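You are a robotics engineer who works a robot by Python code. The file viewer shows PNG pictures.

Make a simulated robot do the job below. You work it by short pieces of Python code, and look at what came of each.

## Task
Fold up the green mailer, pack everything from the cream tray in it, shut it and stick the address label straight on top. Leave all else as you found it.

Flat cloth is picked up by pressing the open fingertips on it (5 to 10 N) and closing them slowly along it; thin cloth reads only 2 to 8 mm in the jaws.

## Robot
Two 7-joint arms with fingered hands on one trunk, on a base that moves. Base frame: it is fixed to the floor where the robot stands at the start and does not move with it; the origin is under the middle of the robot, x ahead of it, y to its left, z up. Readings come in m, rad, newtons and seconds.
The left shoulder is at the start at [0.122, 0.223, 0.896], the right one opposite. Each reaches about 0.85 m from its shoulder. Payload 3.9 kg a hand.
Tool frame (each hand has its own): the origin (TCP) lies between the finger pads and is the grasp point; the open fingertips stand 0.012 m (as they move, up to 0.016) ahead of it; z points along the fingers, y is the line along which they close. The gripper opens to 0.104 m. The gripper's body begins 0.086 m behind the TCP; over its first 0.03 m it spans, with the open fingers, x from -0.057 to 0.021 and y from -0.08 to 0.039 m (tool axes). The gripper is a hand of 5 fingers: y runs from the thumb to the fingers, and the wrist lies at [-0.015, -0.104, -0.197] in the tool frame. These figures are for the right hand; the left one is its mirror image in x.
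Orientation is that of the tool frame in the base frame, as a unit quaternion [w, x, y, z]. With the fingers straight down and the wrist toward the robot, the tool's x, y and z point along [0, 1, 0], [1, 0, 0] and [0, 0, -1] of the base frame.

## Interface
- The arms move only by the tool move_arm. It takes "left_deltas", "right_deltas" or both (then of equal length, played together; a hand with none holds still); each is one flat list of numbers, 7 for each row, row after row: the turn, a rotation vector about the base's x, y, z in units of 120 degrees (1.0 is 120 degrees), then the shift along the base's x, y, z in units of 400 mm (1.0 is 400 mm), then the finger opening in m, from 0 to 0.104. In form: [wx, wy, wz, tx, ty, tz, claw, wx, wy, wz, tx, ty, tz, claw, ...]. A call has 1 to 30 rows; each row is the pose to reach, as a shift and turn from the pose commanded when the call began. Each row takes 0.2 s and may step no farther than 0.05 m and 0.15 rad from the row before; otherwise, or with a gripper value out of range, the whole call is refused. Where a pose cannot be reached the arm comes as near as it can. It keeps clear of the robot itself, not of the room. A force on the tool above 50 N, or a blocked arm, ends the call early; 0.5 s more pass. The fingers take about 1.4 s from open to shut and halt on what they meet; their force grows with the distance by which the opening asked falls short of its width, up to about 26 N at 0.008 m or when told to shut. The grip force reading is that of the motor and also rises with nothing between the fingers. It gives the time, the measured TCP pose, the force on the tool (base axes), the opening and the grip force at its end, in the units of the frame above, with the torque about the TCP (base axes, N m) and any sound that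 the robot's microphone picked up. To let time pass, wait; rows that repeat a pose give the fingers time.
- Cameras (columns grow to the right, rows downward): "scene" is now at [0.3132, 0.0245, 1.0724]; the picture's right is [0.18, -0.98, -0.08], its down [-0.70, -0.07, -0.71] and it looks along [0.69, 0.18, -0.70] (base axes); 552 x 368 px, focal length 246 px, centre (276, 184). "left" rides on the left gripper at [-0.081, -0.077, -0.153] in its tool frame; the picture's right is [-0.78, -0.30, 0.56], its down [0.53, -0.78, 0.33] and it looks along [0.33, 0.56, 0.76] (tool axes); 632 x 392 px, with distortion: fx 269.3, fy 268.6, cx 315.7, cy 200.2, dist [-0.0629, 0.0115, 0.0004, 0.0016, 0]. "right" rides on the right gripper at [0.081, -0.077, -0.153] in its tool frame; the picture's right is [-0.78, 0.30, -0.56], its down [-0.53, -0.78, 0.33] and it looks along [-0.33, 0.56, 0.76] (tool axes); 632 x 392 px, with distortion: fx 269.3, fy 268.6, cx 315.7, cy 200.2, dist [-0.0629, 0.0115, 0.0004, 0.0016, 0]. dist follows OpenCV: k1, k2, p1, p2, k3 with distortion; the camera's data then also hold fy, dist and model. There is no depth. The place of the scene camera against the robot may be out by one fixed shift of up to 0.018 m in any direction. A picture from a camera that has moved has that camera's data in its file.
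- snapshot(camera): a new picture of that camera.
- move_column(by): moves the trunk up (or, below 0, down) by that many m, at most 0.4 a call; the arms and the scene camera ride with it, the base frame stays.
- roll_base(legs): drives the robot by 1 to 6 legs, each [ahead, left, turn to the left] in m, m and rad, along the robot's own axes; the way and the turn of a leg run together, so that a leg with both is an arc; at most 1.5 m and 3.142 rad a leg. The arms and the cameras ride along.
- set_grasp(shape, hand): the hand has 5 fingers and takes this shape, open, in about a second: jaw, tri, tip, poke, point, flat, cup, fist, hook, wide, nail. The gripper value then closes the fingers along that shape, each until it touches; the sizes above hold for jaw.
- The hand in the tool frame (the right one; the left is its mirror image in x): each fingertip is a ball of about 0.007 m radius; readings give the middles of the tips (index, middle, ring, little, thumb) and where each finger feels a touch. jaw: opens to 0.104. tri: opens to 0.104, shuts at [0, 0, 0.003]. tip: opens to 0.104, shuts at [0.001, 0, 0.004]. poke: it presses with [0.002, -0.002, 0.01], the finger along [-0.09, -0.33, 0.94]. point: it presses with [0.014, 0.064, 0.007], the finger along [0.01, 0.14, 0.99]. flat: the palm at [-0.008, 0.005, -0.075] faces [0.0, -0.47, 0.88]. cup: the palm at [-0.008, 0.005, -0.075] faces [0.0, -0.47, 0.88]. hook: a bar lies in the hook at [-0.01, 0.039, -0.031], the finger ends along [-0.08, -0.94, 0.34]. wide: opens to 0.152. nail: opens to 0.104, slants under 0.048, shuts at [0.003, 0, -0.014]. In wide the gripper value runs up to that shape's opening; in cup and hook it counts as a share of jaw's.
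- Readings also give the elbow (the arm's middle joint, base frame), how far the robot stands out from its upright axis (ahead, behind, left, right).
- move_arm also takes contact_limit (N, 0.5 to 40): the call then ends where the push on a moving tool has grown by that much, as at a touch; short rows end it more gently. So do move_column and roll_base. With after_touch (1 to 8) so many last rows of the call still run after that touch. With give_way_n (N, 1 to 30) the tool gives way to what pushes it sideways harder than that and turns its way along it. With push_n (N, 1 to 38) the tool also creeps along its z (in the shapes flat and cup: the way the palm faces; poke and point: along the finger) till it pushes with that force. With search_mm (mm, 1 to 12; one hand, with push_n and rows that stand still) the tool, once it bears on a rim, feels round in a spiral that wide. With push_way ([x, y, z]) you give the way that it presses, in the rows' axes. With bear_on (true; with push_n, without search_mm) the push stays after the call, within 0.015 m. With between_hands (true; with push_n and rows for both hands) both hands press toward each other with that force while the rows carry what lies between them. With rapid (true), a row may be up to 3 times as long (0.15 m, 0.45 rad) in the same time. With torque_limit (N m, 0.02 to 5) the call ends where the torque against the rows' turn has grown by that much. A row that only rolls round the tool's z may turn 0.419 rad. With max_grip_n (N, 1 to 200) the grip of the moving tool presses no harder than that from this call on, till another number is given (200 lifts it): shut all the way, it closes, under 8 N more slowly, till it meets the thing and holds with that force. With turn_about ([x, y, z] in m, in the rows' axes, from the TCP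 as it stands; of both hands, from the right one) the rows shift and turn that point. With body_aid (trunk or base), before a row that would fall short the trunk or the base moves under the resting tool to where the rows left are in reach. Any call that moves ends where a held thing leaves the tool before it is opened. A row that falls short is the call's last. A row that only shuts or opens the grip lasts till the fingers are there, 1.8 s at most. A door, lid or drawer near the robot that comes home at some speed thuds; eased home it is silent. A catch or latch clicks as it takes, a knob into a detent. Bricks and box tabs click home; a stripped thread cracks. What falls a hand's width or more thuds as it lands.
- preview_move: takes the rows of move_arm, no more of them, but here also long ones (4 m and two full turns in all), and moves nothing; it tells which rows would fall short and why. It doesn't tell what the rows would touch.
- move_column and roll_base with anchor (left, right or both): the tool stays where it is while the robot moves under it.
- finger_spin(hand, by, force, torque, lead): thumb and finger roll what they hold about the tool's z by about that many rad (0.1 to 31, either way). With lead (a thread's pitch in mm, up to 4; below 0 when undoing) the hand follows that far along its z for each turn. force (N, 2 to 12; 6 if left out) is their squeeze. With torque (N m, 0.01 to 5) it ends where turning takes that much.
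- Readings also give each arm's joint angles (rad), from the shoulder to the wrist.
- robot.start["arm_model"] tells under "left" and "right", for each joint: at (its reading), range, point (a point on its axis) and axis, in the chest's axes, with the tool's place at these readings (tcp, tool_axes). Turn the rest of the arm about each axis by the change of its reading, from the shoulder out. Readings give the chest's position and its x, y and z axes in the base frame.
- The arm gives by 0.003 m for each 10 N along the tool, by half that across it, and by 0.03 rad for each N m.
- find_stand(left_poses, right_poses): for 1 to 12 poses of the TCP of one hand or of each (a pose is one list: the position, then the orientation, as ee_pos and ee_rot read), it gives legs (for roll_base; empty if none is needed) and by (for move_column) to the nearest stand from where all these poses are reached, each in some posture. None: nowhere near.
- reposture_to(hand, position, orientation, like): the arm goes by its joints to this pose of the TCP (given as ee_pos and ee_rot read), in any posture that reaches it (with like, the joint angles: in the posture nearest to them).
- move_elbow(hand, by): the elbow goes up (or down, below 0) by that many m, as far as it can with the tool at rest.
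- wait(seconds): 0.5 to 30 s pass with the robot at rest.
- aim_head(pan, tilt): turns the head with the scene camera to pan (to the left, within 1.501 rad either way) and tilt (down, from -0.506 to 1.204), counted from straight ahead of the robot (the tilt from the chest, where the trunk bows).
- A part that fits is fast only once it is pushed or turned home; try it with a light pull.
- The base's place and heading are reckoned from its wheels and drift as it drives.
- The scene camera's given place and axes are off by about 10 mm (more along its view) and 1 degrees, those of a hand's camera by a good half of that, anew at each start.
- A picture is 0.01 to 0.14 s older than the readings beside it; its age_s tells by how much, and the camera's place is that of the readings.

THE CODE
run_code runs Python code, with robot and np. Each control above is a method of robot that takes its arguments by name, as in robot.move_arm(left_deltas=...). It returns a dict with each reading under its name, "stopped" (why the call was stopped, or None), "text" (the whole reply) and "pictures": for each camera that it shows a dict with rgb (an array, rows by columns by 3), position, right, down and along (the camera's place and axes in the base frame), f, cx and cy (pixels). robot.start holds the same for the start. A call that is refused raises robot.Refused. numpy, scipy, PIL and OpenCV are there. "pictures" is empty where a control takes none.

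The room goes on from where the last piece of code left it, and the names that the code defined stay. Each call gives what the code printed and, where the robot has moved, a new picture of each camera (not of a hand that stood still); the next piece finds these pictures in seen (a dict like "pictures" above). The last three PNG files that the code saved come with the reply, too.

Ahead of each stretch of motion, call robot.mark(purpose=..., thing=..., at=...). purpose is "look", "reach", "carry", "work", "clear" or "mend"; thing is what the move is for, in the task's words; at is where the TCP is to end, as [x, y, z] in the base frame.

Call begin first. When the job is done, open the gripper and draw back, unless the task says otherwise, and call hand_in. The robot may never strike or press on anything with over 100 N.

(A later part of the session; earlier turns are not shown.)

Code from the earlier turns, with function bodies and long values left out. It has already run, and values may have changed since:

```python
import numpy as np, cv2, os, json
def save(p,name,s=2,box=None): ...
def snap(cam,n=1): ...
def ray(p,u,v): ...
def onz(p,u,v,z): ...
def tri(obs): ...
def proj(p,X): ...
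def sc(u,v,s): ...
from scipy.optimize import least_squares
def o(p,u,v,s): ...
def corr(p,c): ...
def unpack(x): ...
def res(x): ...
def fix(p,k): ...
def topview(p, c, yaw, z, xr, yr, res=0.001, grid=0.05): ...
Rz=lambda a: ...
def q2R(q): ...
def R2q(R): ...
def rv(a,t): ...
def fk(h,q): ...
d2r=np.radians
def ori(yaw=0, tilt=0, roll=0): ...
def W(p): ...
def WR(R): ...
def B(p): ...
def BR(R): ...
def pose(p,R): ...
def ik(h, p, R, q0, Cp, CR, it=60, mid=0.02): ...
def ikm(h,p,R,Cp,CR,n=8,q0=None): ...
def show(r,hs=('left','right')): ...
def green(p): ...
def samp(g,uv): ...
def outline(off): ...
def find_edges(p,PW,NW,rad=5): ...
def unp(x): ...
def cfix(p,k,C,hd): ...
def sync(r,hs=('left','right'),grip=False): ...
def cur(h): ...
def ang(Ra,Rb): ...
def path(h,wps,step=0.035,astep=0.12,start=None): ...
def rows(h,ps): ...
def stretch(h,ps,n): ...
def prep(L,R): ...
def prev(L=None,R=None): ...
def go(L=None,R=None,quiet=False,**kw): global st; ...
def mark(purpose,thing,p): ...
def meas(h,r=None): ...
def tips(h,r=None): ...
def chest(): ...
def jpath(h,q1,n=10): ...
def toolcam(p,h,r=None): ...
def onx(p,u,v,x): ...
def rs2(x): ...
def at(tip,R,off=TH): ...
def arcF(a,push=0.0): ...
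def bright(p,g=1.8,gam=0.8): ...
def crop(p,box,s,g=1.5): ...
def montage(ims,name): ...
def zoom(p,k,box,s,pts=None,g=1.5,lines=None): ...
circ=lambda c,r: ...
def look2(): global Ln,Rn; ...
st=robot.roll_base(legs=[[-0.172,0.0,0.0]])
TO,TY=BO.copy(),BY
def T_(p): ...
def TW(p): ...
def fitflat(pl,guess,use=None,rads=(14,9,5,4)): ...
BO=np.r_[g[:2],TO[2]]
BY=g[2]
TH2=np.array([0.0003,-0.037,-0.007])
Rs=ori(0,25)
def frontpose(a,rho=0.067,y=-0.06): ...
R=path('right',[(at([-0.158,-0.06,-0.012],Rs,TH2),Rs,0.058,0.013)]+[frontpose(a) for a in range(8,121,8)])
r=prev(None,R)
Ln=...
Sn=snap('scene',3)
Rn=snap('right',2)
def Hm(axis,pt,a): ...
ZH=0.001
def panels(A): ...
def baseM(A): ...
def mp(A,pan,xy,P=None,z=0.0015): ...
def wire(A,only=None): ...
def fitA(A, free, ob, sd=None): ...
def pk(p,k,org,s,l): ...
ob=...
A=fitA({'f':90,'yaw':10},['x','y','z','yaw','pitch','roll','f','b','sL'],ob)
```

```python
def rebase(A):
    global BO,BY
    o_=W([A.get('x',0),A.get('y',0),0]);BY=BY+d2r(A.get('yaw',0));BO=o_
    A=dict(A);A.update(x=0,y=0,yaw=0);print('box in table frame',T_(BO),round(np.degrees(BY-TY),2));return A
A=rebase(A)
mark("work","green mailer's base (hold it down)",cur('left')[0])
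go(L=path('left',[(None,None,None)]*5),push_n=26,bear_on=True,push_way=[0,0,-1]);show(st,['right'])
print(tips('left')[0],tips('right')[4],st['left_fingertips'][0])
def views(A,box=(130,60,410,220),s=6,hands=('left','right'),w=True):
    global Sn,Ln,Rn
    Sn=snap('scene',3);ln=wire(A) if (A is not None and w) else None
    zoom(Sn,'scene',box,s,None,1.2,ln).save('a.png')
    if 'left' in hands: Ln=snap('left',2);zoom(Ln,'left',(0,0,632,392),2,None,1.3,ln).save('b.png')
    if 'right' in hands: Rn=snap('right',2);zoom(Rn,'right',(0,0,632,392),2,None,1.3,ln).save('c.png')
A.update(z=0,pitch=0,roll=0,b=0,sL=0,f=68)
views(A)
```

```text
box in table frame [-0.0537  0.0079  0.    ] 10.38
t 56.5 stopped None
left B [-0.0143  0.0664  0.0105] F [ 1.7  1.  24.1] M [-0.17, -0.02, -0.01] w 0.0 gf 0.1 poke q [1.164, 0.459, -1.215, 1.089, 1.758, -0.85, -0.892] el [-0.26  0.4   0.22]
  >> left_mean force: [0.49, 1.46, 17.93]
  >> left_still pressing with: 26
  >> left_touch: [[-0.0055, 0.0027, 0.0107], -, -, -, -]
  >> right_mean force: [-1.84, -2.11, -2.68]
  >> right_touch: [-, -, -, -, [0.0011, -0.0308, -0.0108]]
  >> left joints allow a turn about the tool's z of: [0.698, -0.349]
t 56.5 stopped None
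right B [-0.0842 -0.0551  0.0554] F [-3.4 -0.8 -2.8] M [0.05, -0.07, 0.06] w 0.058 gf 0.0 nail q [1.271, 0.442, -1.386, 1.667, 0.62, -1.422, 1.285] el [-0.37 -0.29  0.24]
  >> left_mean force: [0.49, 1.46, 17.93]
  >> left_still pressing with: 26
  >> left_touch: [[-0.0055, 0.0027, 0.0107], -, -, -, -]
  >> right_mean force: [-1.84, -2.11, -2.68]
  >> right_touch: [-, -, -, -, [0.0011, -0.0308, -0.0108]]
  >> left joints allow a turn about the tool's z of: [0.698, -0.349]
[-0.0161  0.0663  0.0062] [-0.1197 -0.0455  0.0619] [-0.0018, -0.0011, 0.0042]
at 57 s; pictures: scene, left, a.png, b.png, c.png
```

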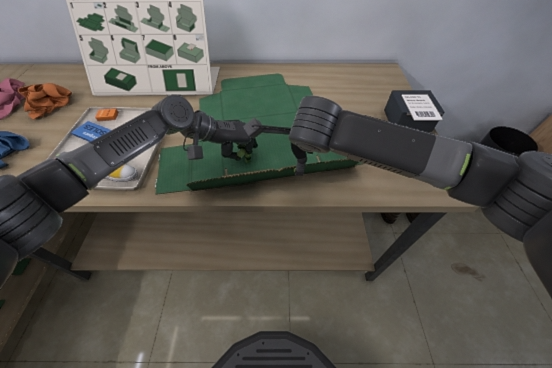

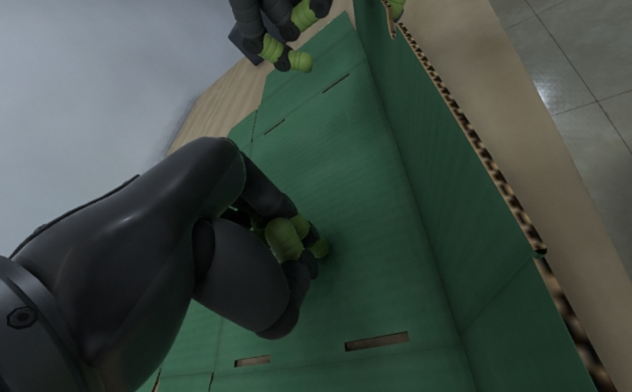

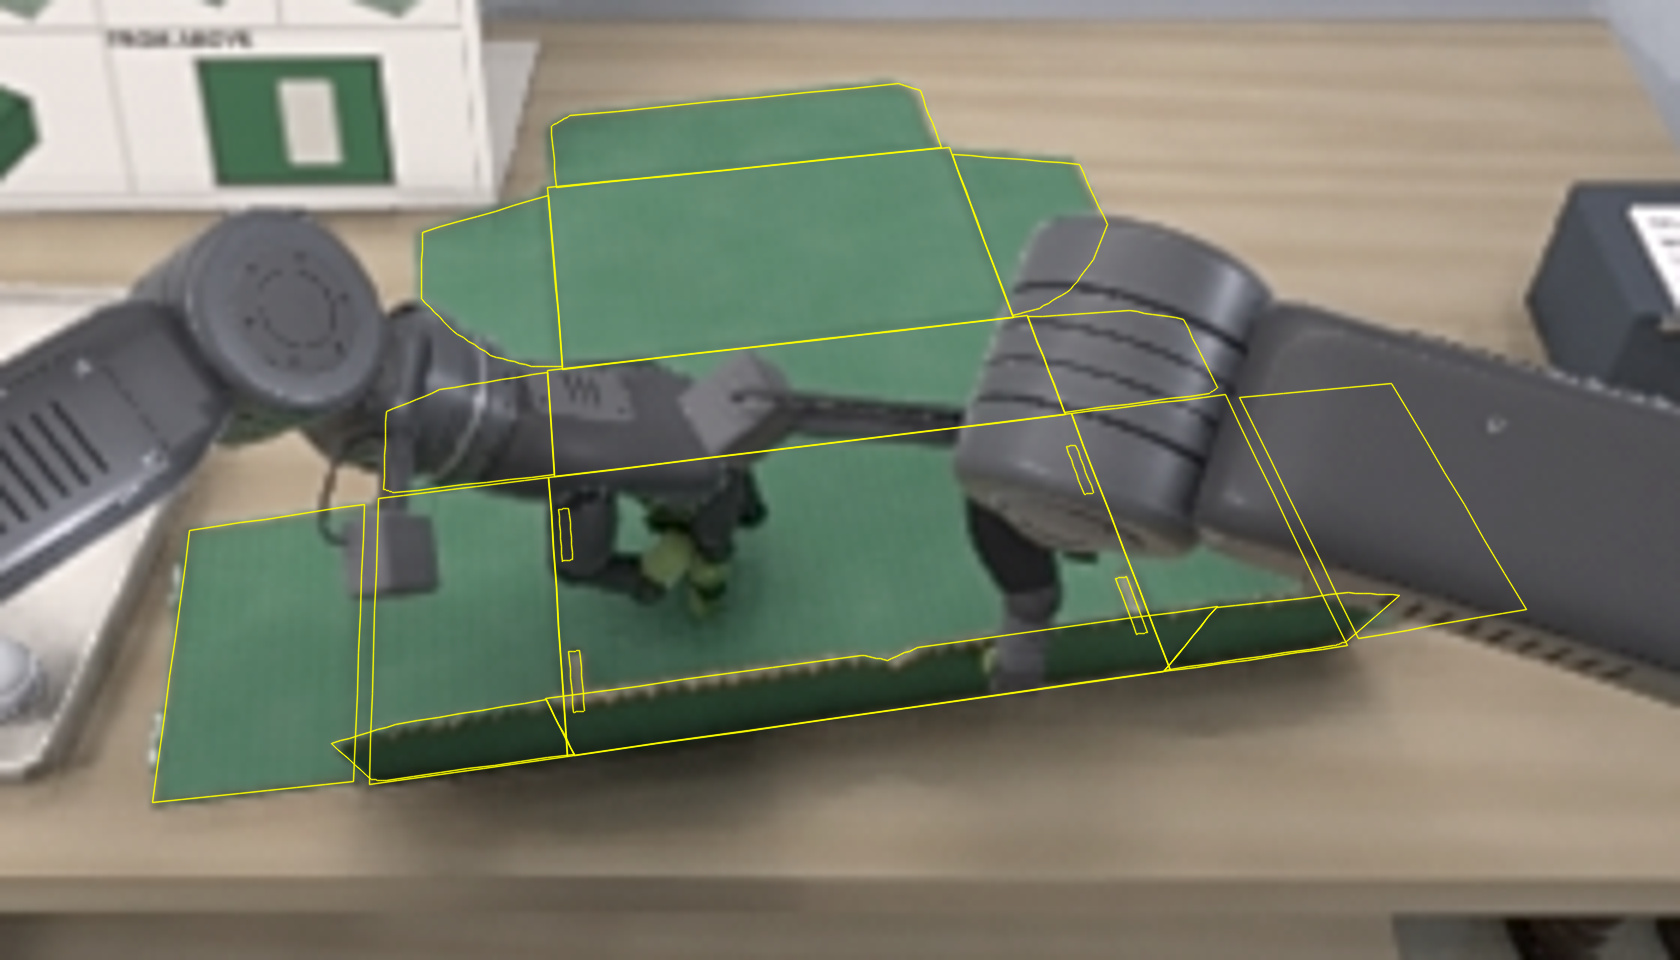

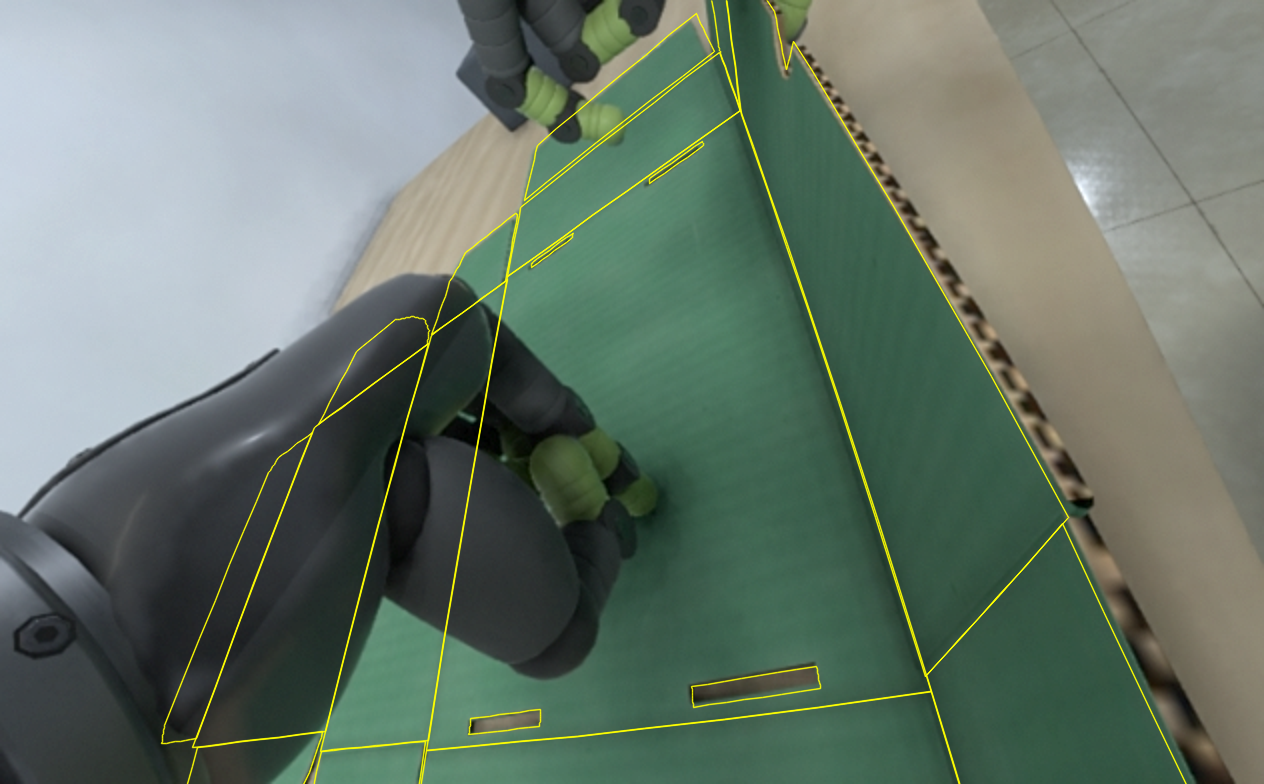

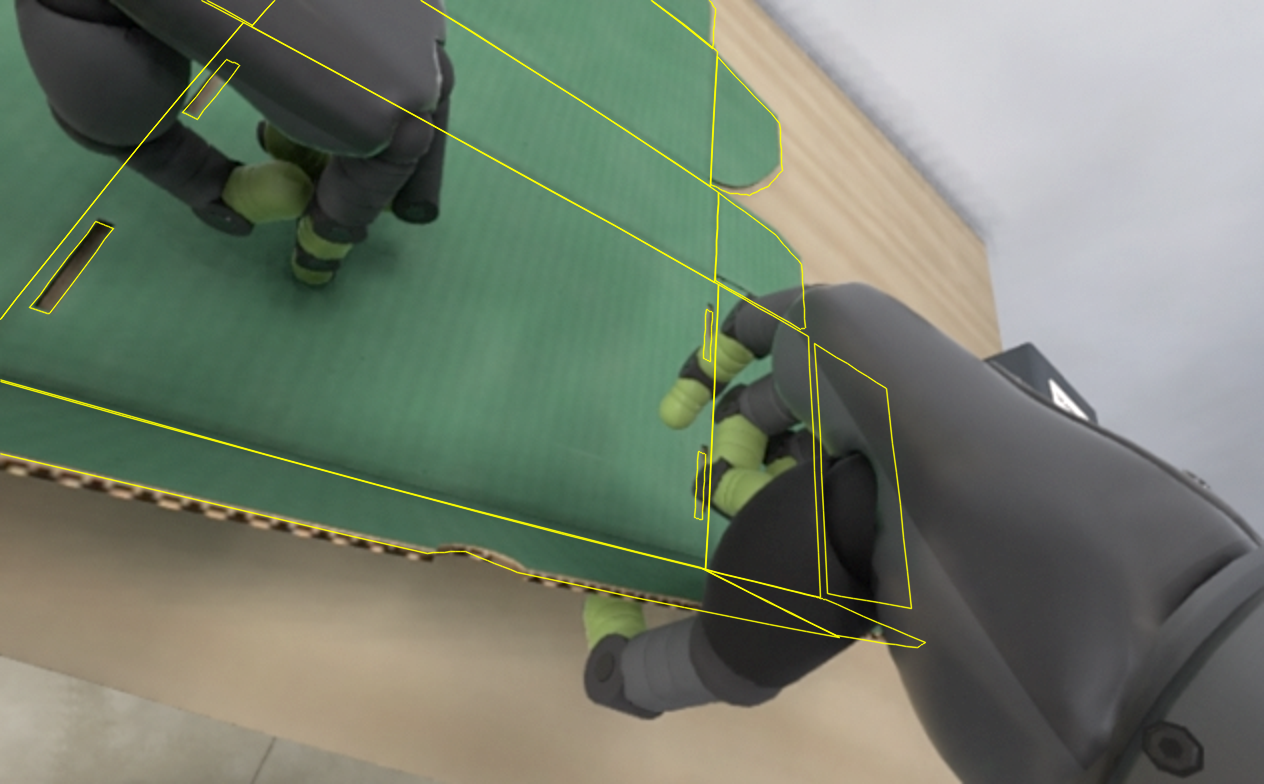

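```python
p,Rr,g=cur('right');t0=tips('right')[4];d0=p-t0
def ftip(a,rho=0.068,y=-0.0455):
    t=d2r(a);return np.array([-0.087,y,0.001])+rho*np.array([-np.cos(t),0,np.sin(t)])+0.009*np.array([-np.sin(t),0,-np.cos(t)])
print(ftip(69),t0)
R=[(ftip(a)+d0,Rr,0.058) for a in np.arange(75,124,6)]
mark("work","green mailer's front wall",R[-1][0])
go(R=R);print(tips('right')[4],st['left_contact_force'],tips('left')[0])
A['f']=122;views(A,hands=('right',))
```

```text
[-0.1198 -0.0455  0.0613] [-0.1197 -0.0455  0.0619]
t 58.7 stopped None
right B [-0.0234 -0.0529  0.0595] F [-4.3 -0.4 -0.7] M [0.01, -0.02, 0.04] w 0.058 gf 0.1 nail q [1.316, 0.325, -1.37, 1.379, 0.667, -1.309, 1.155] el [-0.34 -0.26  0.25]
  >> left_still pressing with: 26
  >> left_touch: [[-0.0047, 0.0049, 0.0101], -, -, -, -]
  >> right_touch: [-, -, -, -, [0.001, -0.0312, -0.0051]]
  >> right joints allow a turn about the tool's z of: [1.396, -1.745]
[-0.0587 -0.0432  0.0667] [-4.5, 3.8, 26.8] [-0.0162  0.0655  0.0067]
at 59 s; pictures: scene, right, a.png, c.png
```

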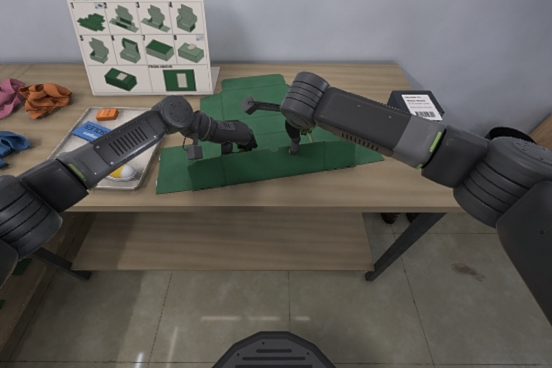

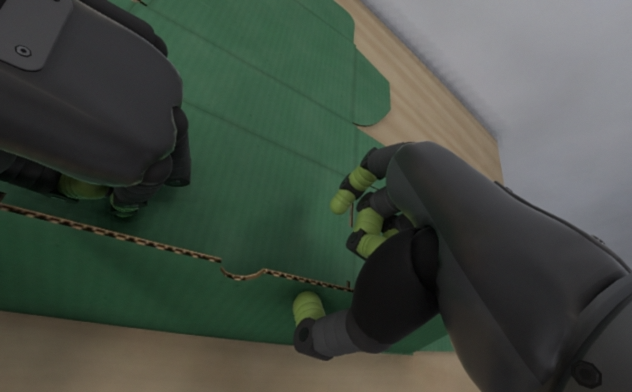

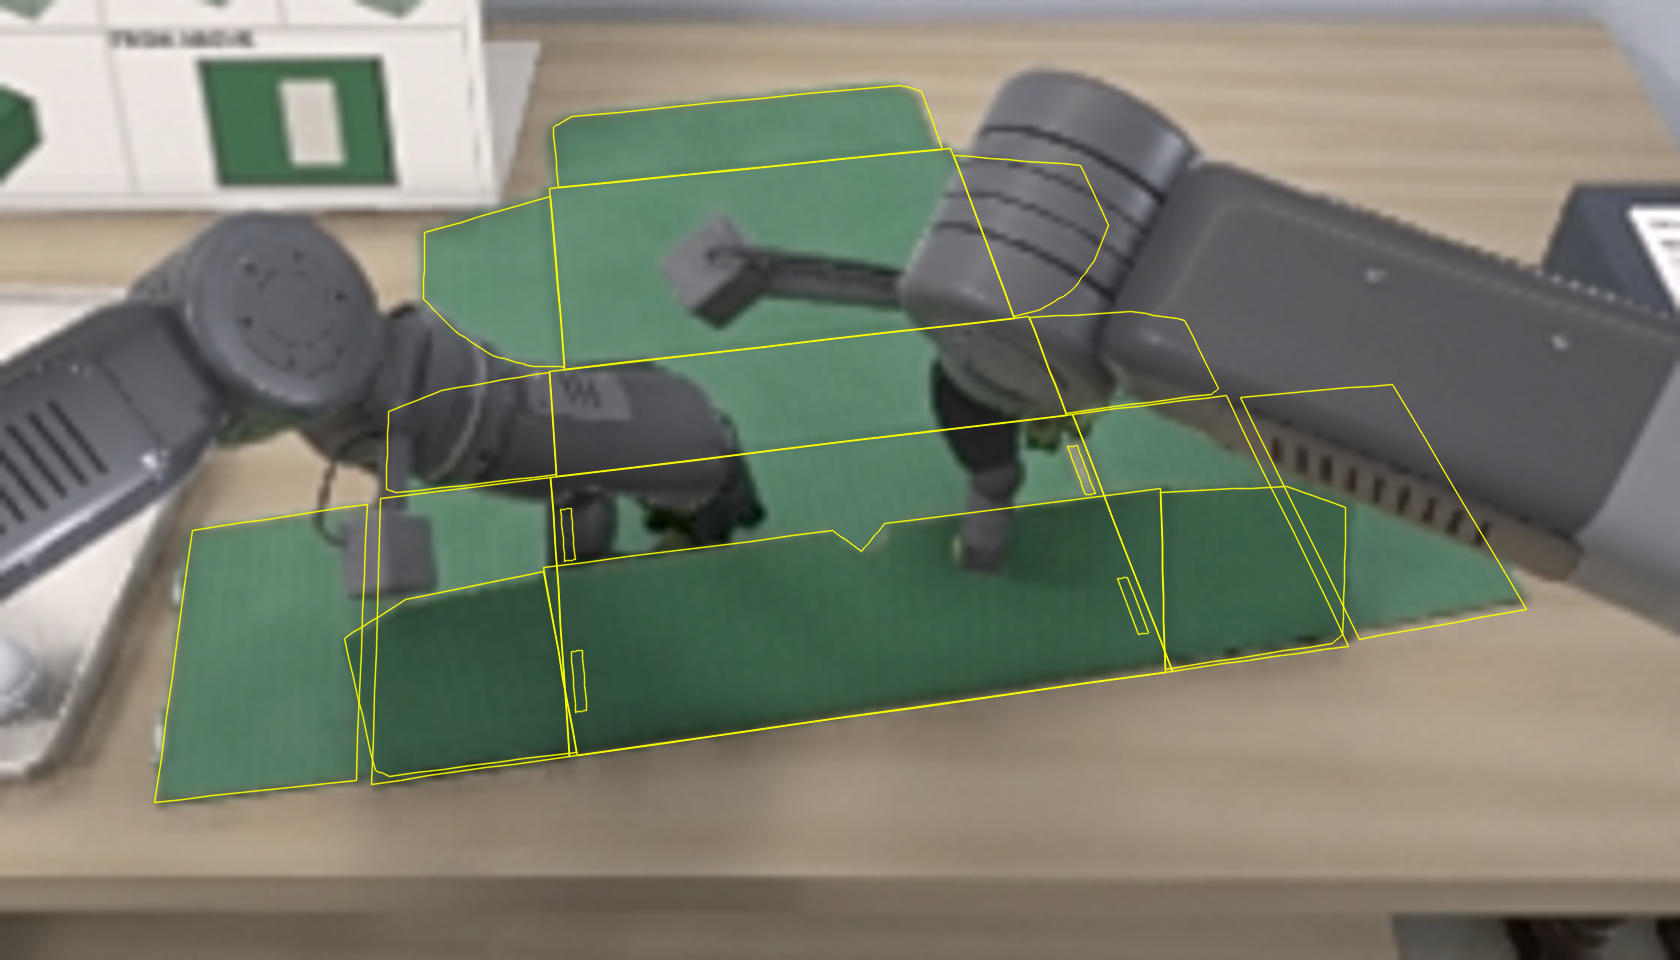

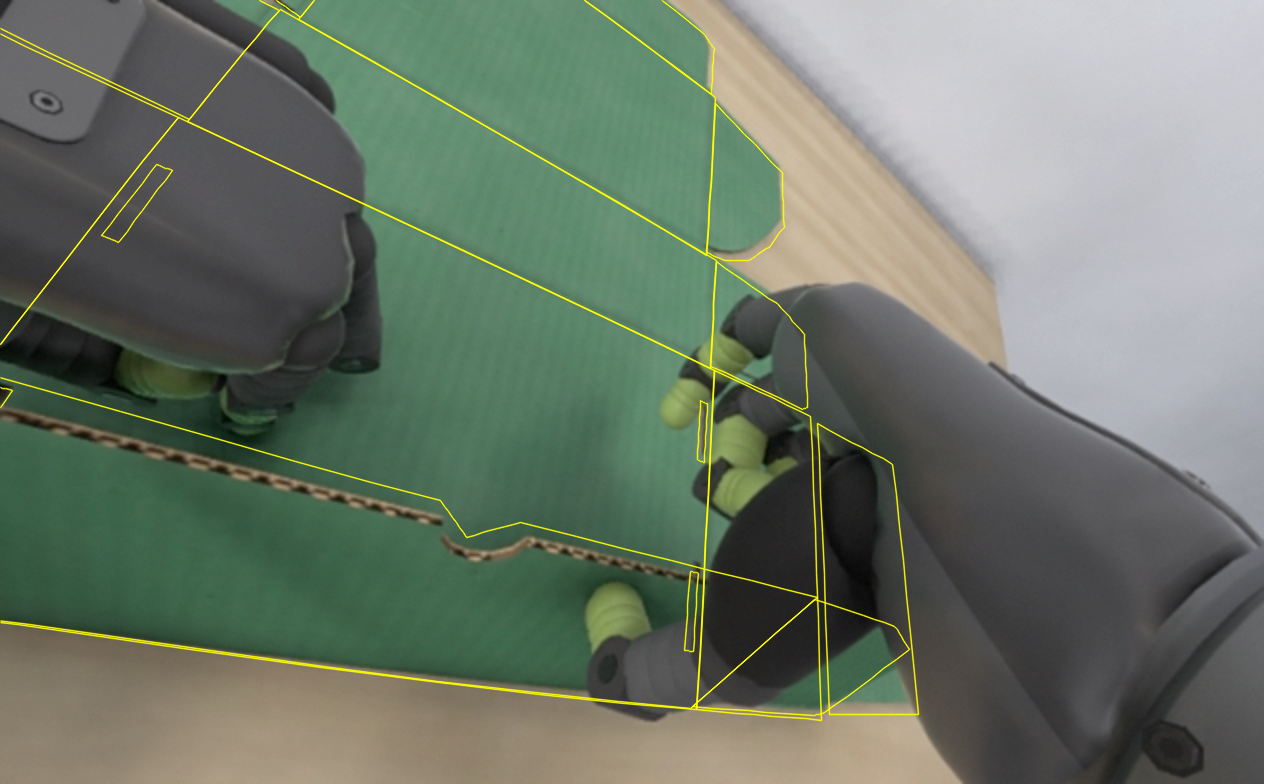

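```python
R=[(ftip(a)+d0,Rr,0.058) for a in (115,106,97,88)]
mark("clear","green mailer's front wall",R[-1][0])
go(R=R);print(tips('right')[4])
A['f']=88;views(A,hands=('right',))
```

```text
t 59.9 stopped None
right B [-0.0629 -0.0547  0.0634] F [-1.4  0.8  0.1] M [0.01, 0.01, 0.02] w 0.0578 gf 0.0 nail q [1.309, 0.408, -1.388, 1.58, 0.653, -1.391, 1.248] el [-0.36 -0.28  0.25]
  >> left_still pressing with: 26
  >> left_touch: [[-0.005, 0.0054, 0.0119], -, -, -, -]
  >> right_touch: [-, -, -, -, [0.002, -0.0294, -0.0072]]
  >> right joints allow a turn about the tool's z of: [1.745, -2.269]
[-0.0983 -0.0459  0.0713]
at 60 s; pictures: scene, right, a.png, c.png
```

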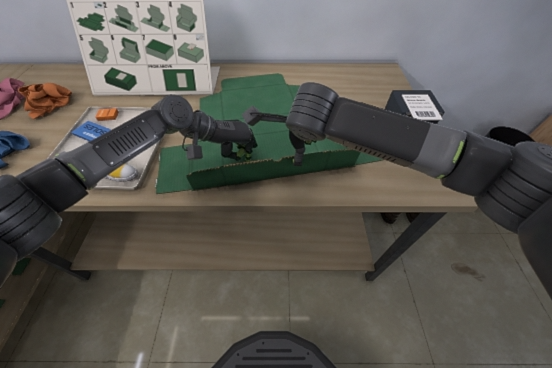

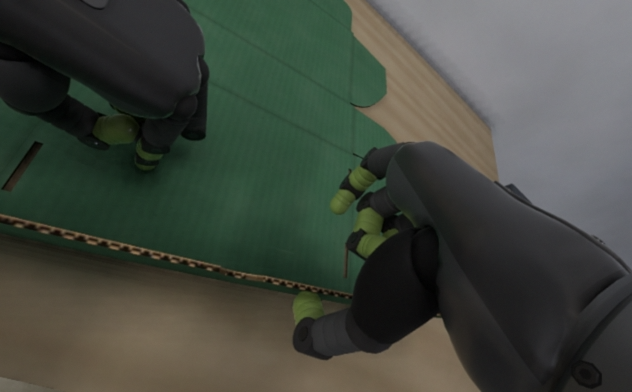

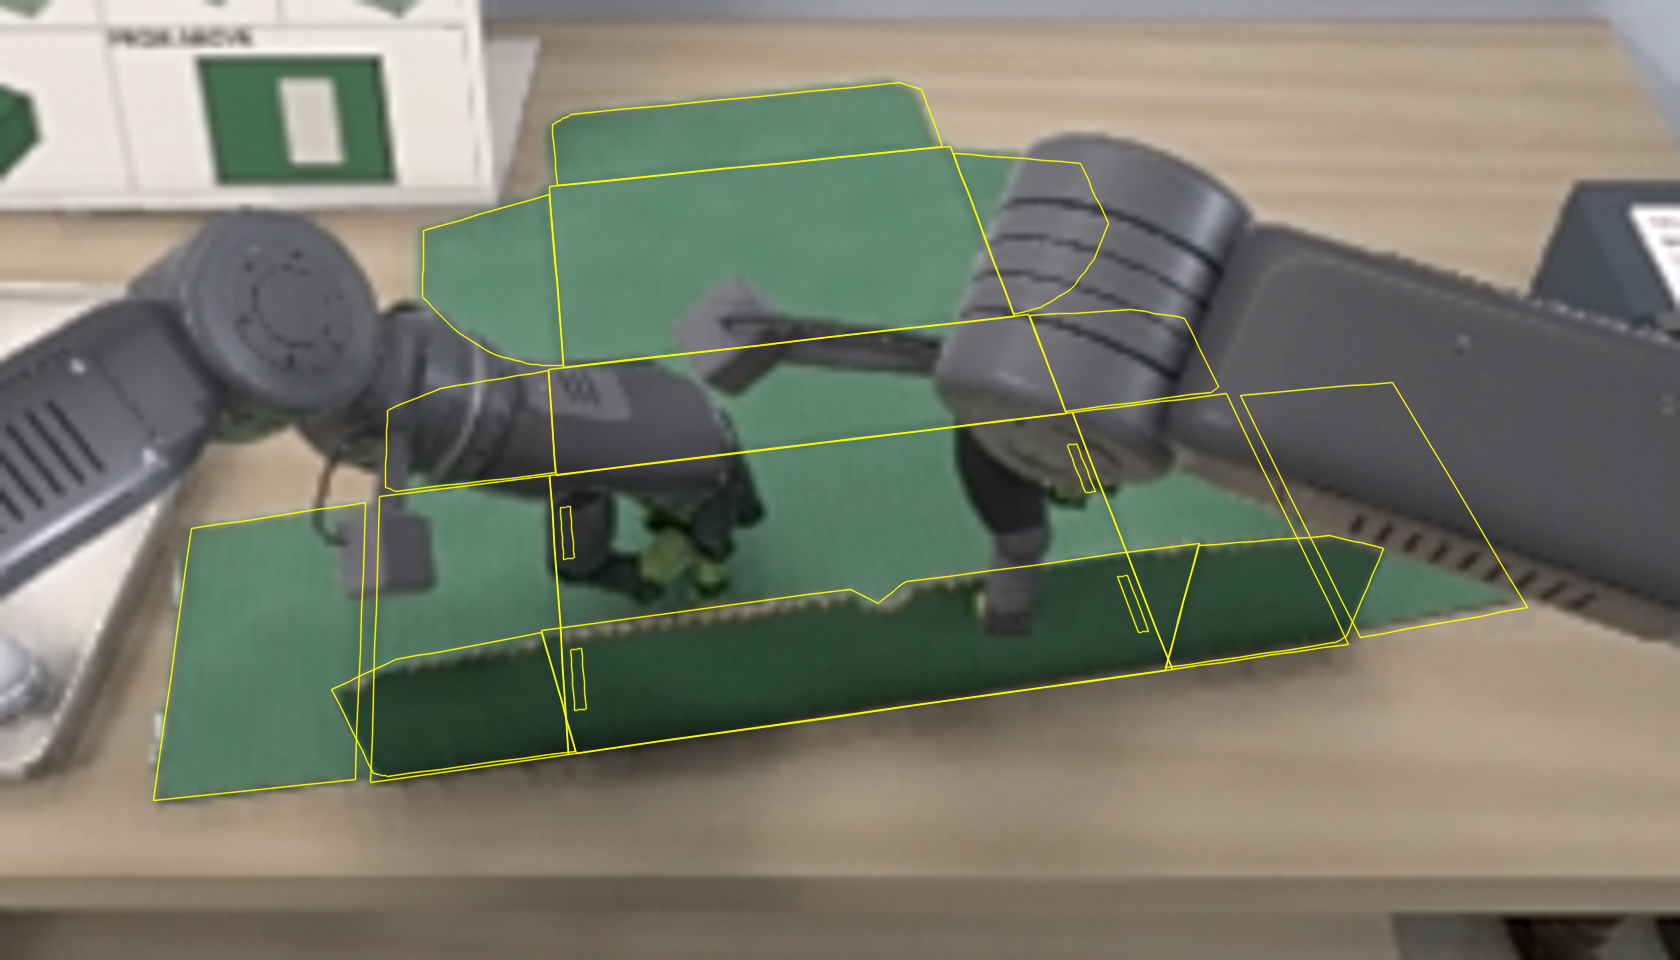

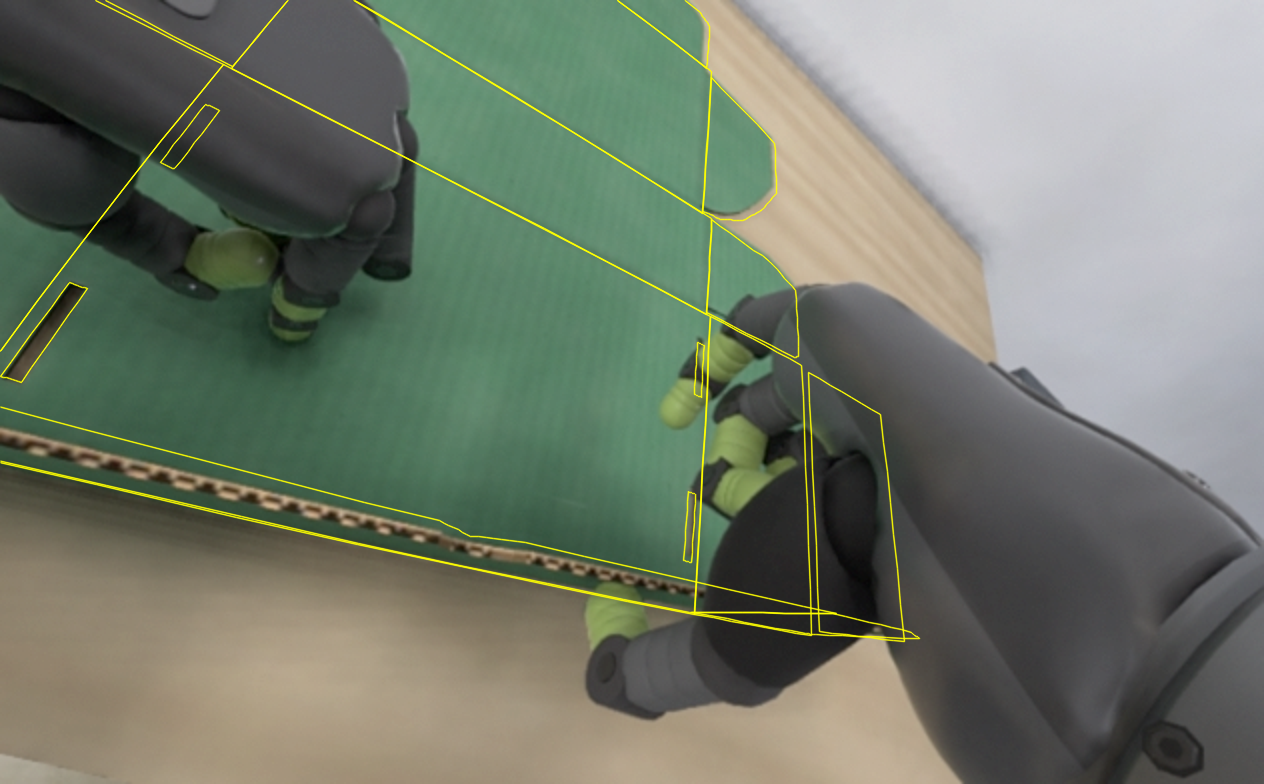

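```python
st=robot.wait(seconds=1.0);show(st,['right'])
print(np.array(st['right_mean force'] if 'right_mean force' in st else st['right_contact_force'])@Rz(BY))
```

```text
t 60.9 stopped None
right B [-0.0644 -0.0526  0.0642] F [-1.3  0.3 -0.7] M [0.03, 0.01, 0.03] w 0.0578 gf 0.0 nail q [1.307, 0.407, -1.388, 1.58, 0.653, -1.393, 1.248] el [-0.35 -0.28  0.25]
  >> left_mean force: [-4.26, 4.34, 27.2]
  >> left_still pressing with: 26
  >> left_touch: [[-0.0046, 0.0052, 0.0108], -, -, -, -]
  >> right_mean force: [-1.21, -1.02, 0.43]
  >> right_touch: [-, -, -, -, [0.0007, -0.0298, -0.0095]]
[-1.5655 -0.2318  0.43  ]
at 61 s; pictures: scene
```

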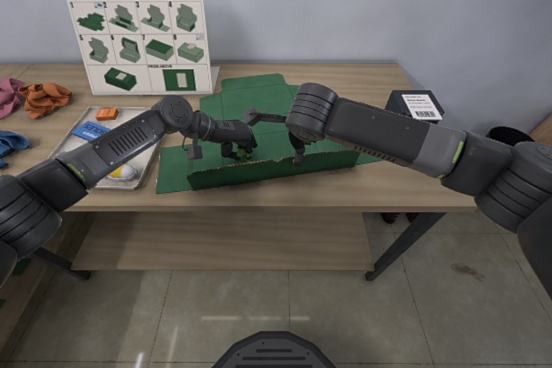

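```python
R=[(ftip(a)+d0,Rr,0.058) for a in (78,68,59)]
mark("clear","green mailer's front wall",R[-1][0])
go(R=R);print(tips('right')[4])
A['f']=62;views(A,hands=('left','right'))
```

```text
t 62.7 stopped None
right B [-0.0955 -0.0536  0.0497] F [-0.1 -0.2 -0.3] M [0.01, -0.01, 0.04] w 0.0581 gf 0.1 nail q [1.26, 0.459, -1.4, 1.709, 0.606, -1.431, 1.314] el [-0.37 -0.3   0.24]
  >> left_still pressing with: 26
  >> left_touch: [[-0.0043, 0.0045, 0.011], -, -, -, -]
  >> right_touch: [-, -, -, -, [0.0018, -0.0315, -0.0113]]
  >> right joints allow a turn about the tool's z of: [2.269, -2.618]
[-0.1312 -0.0442  0.0561]
at 63 s; pictures: scene, right, a.png, b.png, c.png
```

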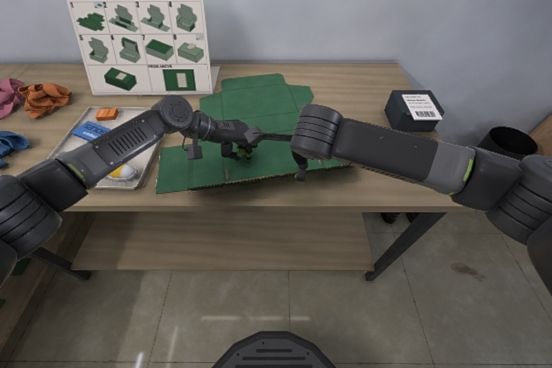

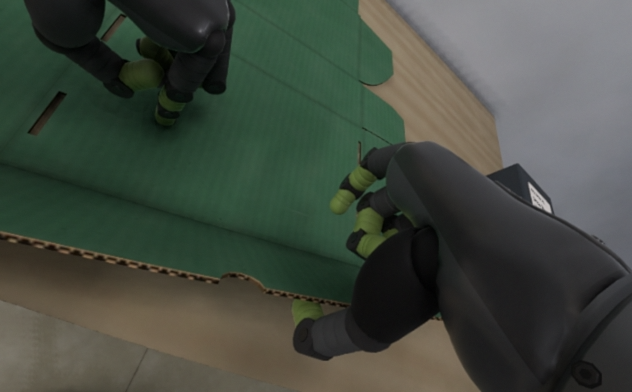

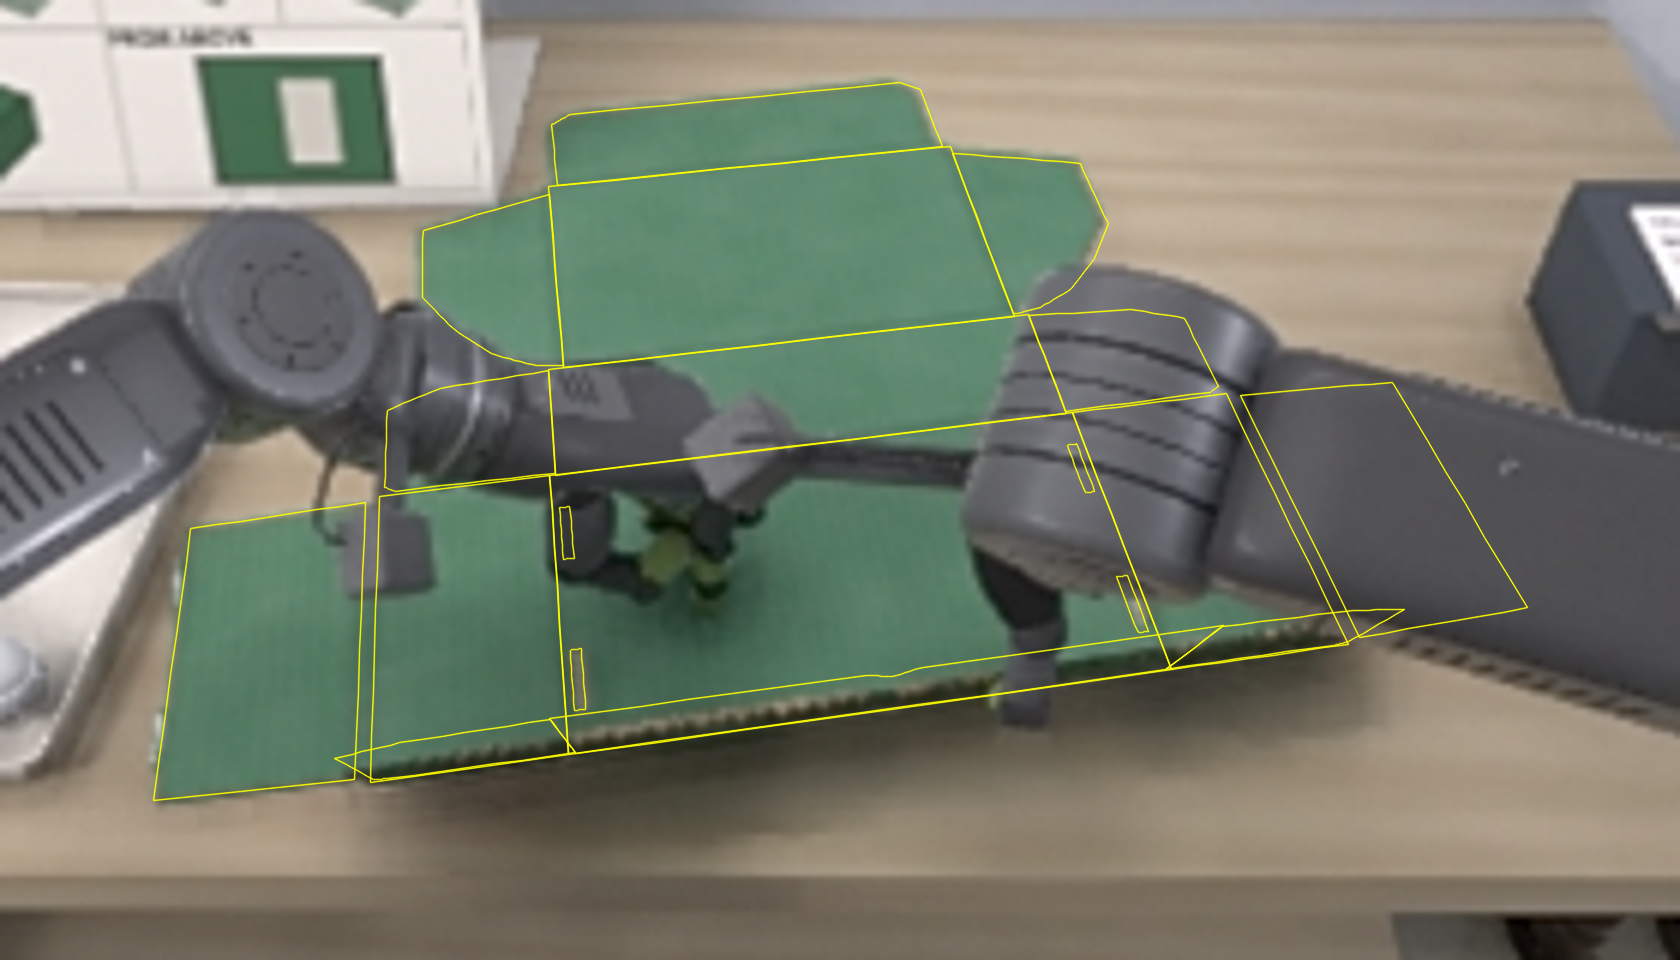

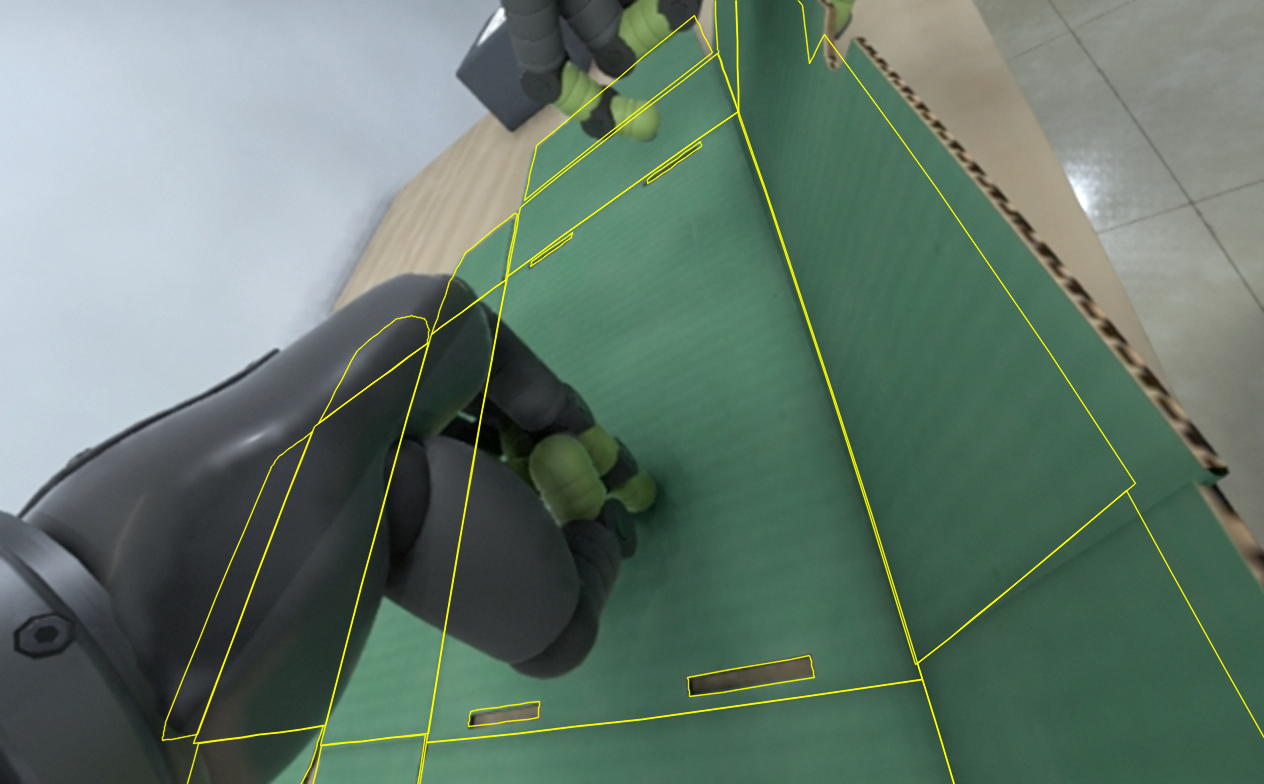

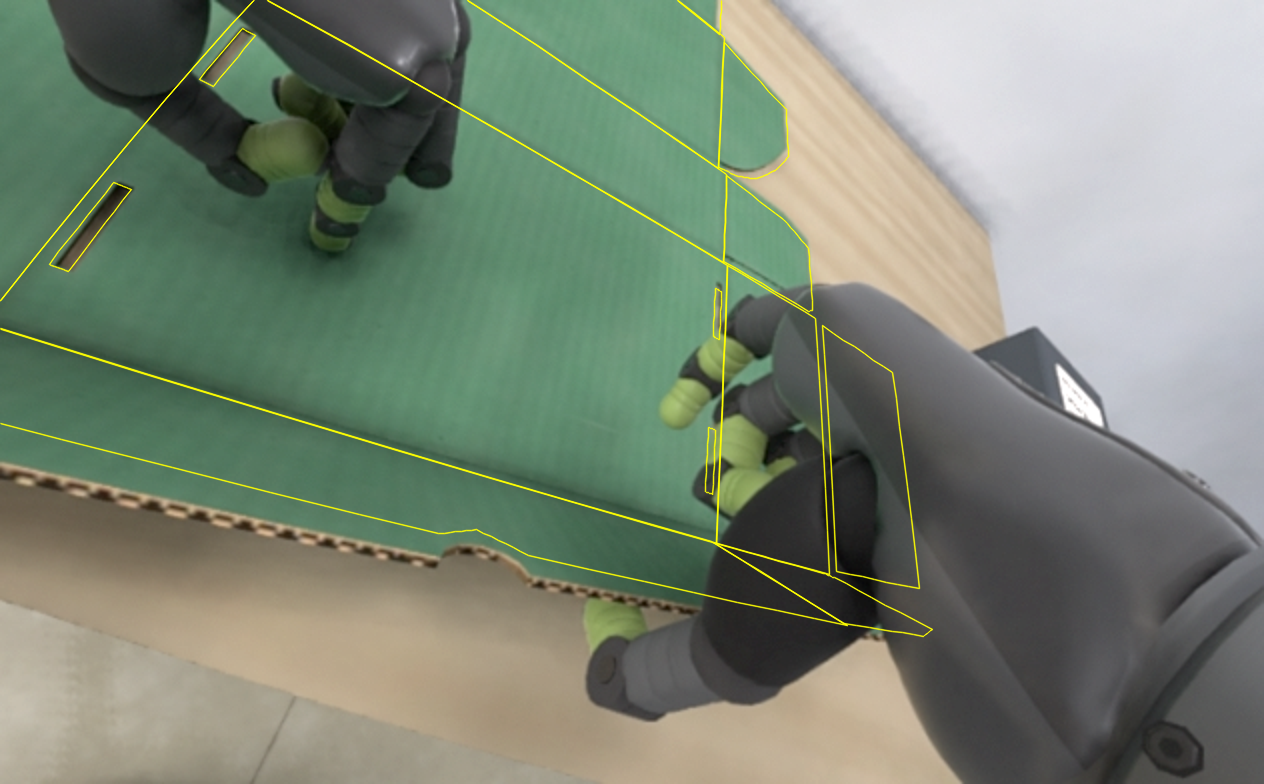

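```python
def press(h,p,n=26,k=5):
    go(**{h[0].upper():path(h,[(p,None,None,0.006)]+[(None,None,None)]*k)},push_n=n,bear_on=True,push_way=[0,0,-1],quiet=True)
    print(h,'pressing',tips(h)[0],st[h+'_contact_force'])
def relocate(h,xy,R=None,lift=0.022,via=[]):
    sync(st,[h]);p,R0_,g=cur(h)
    return path(h,[(p+[0,0,lift],None,None)]+via+[([xy[0],xy[1],0.025],R,None)],step=0.03)
mark("reach","green mailer's base",[0.04,0.066,0.02])
L=relocate('left',(0.04,0.066));prev(L)
go(L=L)
mark("work","green mailer's base (hold it down)",[0.04,0.066,0.011])
press('left',[0.04,0.066,0.012])
R=[(ftip(a,0.067)+d0,Rr,0.058) for a in np.arange(69,172,10)]
r=prev(None,R)
if 'short' not in r['text']:
    mark("work","green mailer's front wall",R[-1][0])
    go(R=R);print(tips('right')[4])
    for i in range(2):
        st=robot.wait(seconds=1.0);print(np.array(st['right_mean force'])@Rz(BY))
    A['f']=166;views(A,hands=('left','right'))
```

```text
preview 3 every row is in reach
left fingertips at the last pose, as now bent (base frame): [[0.528, 0.3, 0.786], [0.527, 0.317, 0.835], [0.535, 0.332, 0.842], [0.542, 0.342, 0.848], [0.517, 0.306, 0.829]]
!! off left 0.0129 0.015
t 63.8 stopped None
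left B [0.0379 0.065  0.0123] F [-1.8 -1.   7.5] M [-0.11, -0.05, -0.06] w 0.0 gf 0.1 poke q [1.241, 0.264, -1.131, 0.653, 1.827, -0.993, -1.145] el [-0.24  0.33  0.23]
  >> left_touch: [[-0.0046, 0.0106, 0.0123], -, -, -, -]
  >> left joints allow a turn about the tool's z of: [0.175, -0.524]
left pressing [0.0372 0.0579 0.0071] [4.1, -4.1, 25.1]
preview 11 every row is in reach
right fingertips at the last pose, as now bent (base frame): [[0.604, 0.197, 0.805], [0.569, 0.177, 0.846], [0.571, 0.16, 0.854], [0.574, 0.15, 0.861], [0.535, 0.175, 0.807]]
!! off right 0.0171 0.035
t 68.9 stopped None
right B [ 0.0061 -0.0514  0.033 ] F [-23.8  -3.1  34.9] M [-0.46, 1.35, 0.25] w 0.0575 gf 0.0 nail q [1.306, 0.215, -1.361, 1.112, 0.707, -1.19, 1.035] el [-0.33 -0.23  0.25]
  >> left_still pressing with: 26
  >> left_touch: [[-0.0039, 0.0084, 0.0107], -, -, -, -]
  >> right_touch: [-, -, -, -, [-0.001, -0.0413, 0.0008]]
  >> right joints allow a turn about the tool's z of: [0.873, -1.396]
[-0.0342 -0.0454  0.0423]
[-24.2121  -3.0024  34.05  ]
[-22.1415  -4.2933  34.54  ]
at 71 s; pictures: scene, right, left, a.png, b.png, c.png
```

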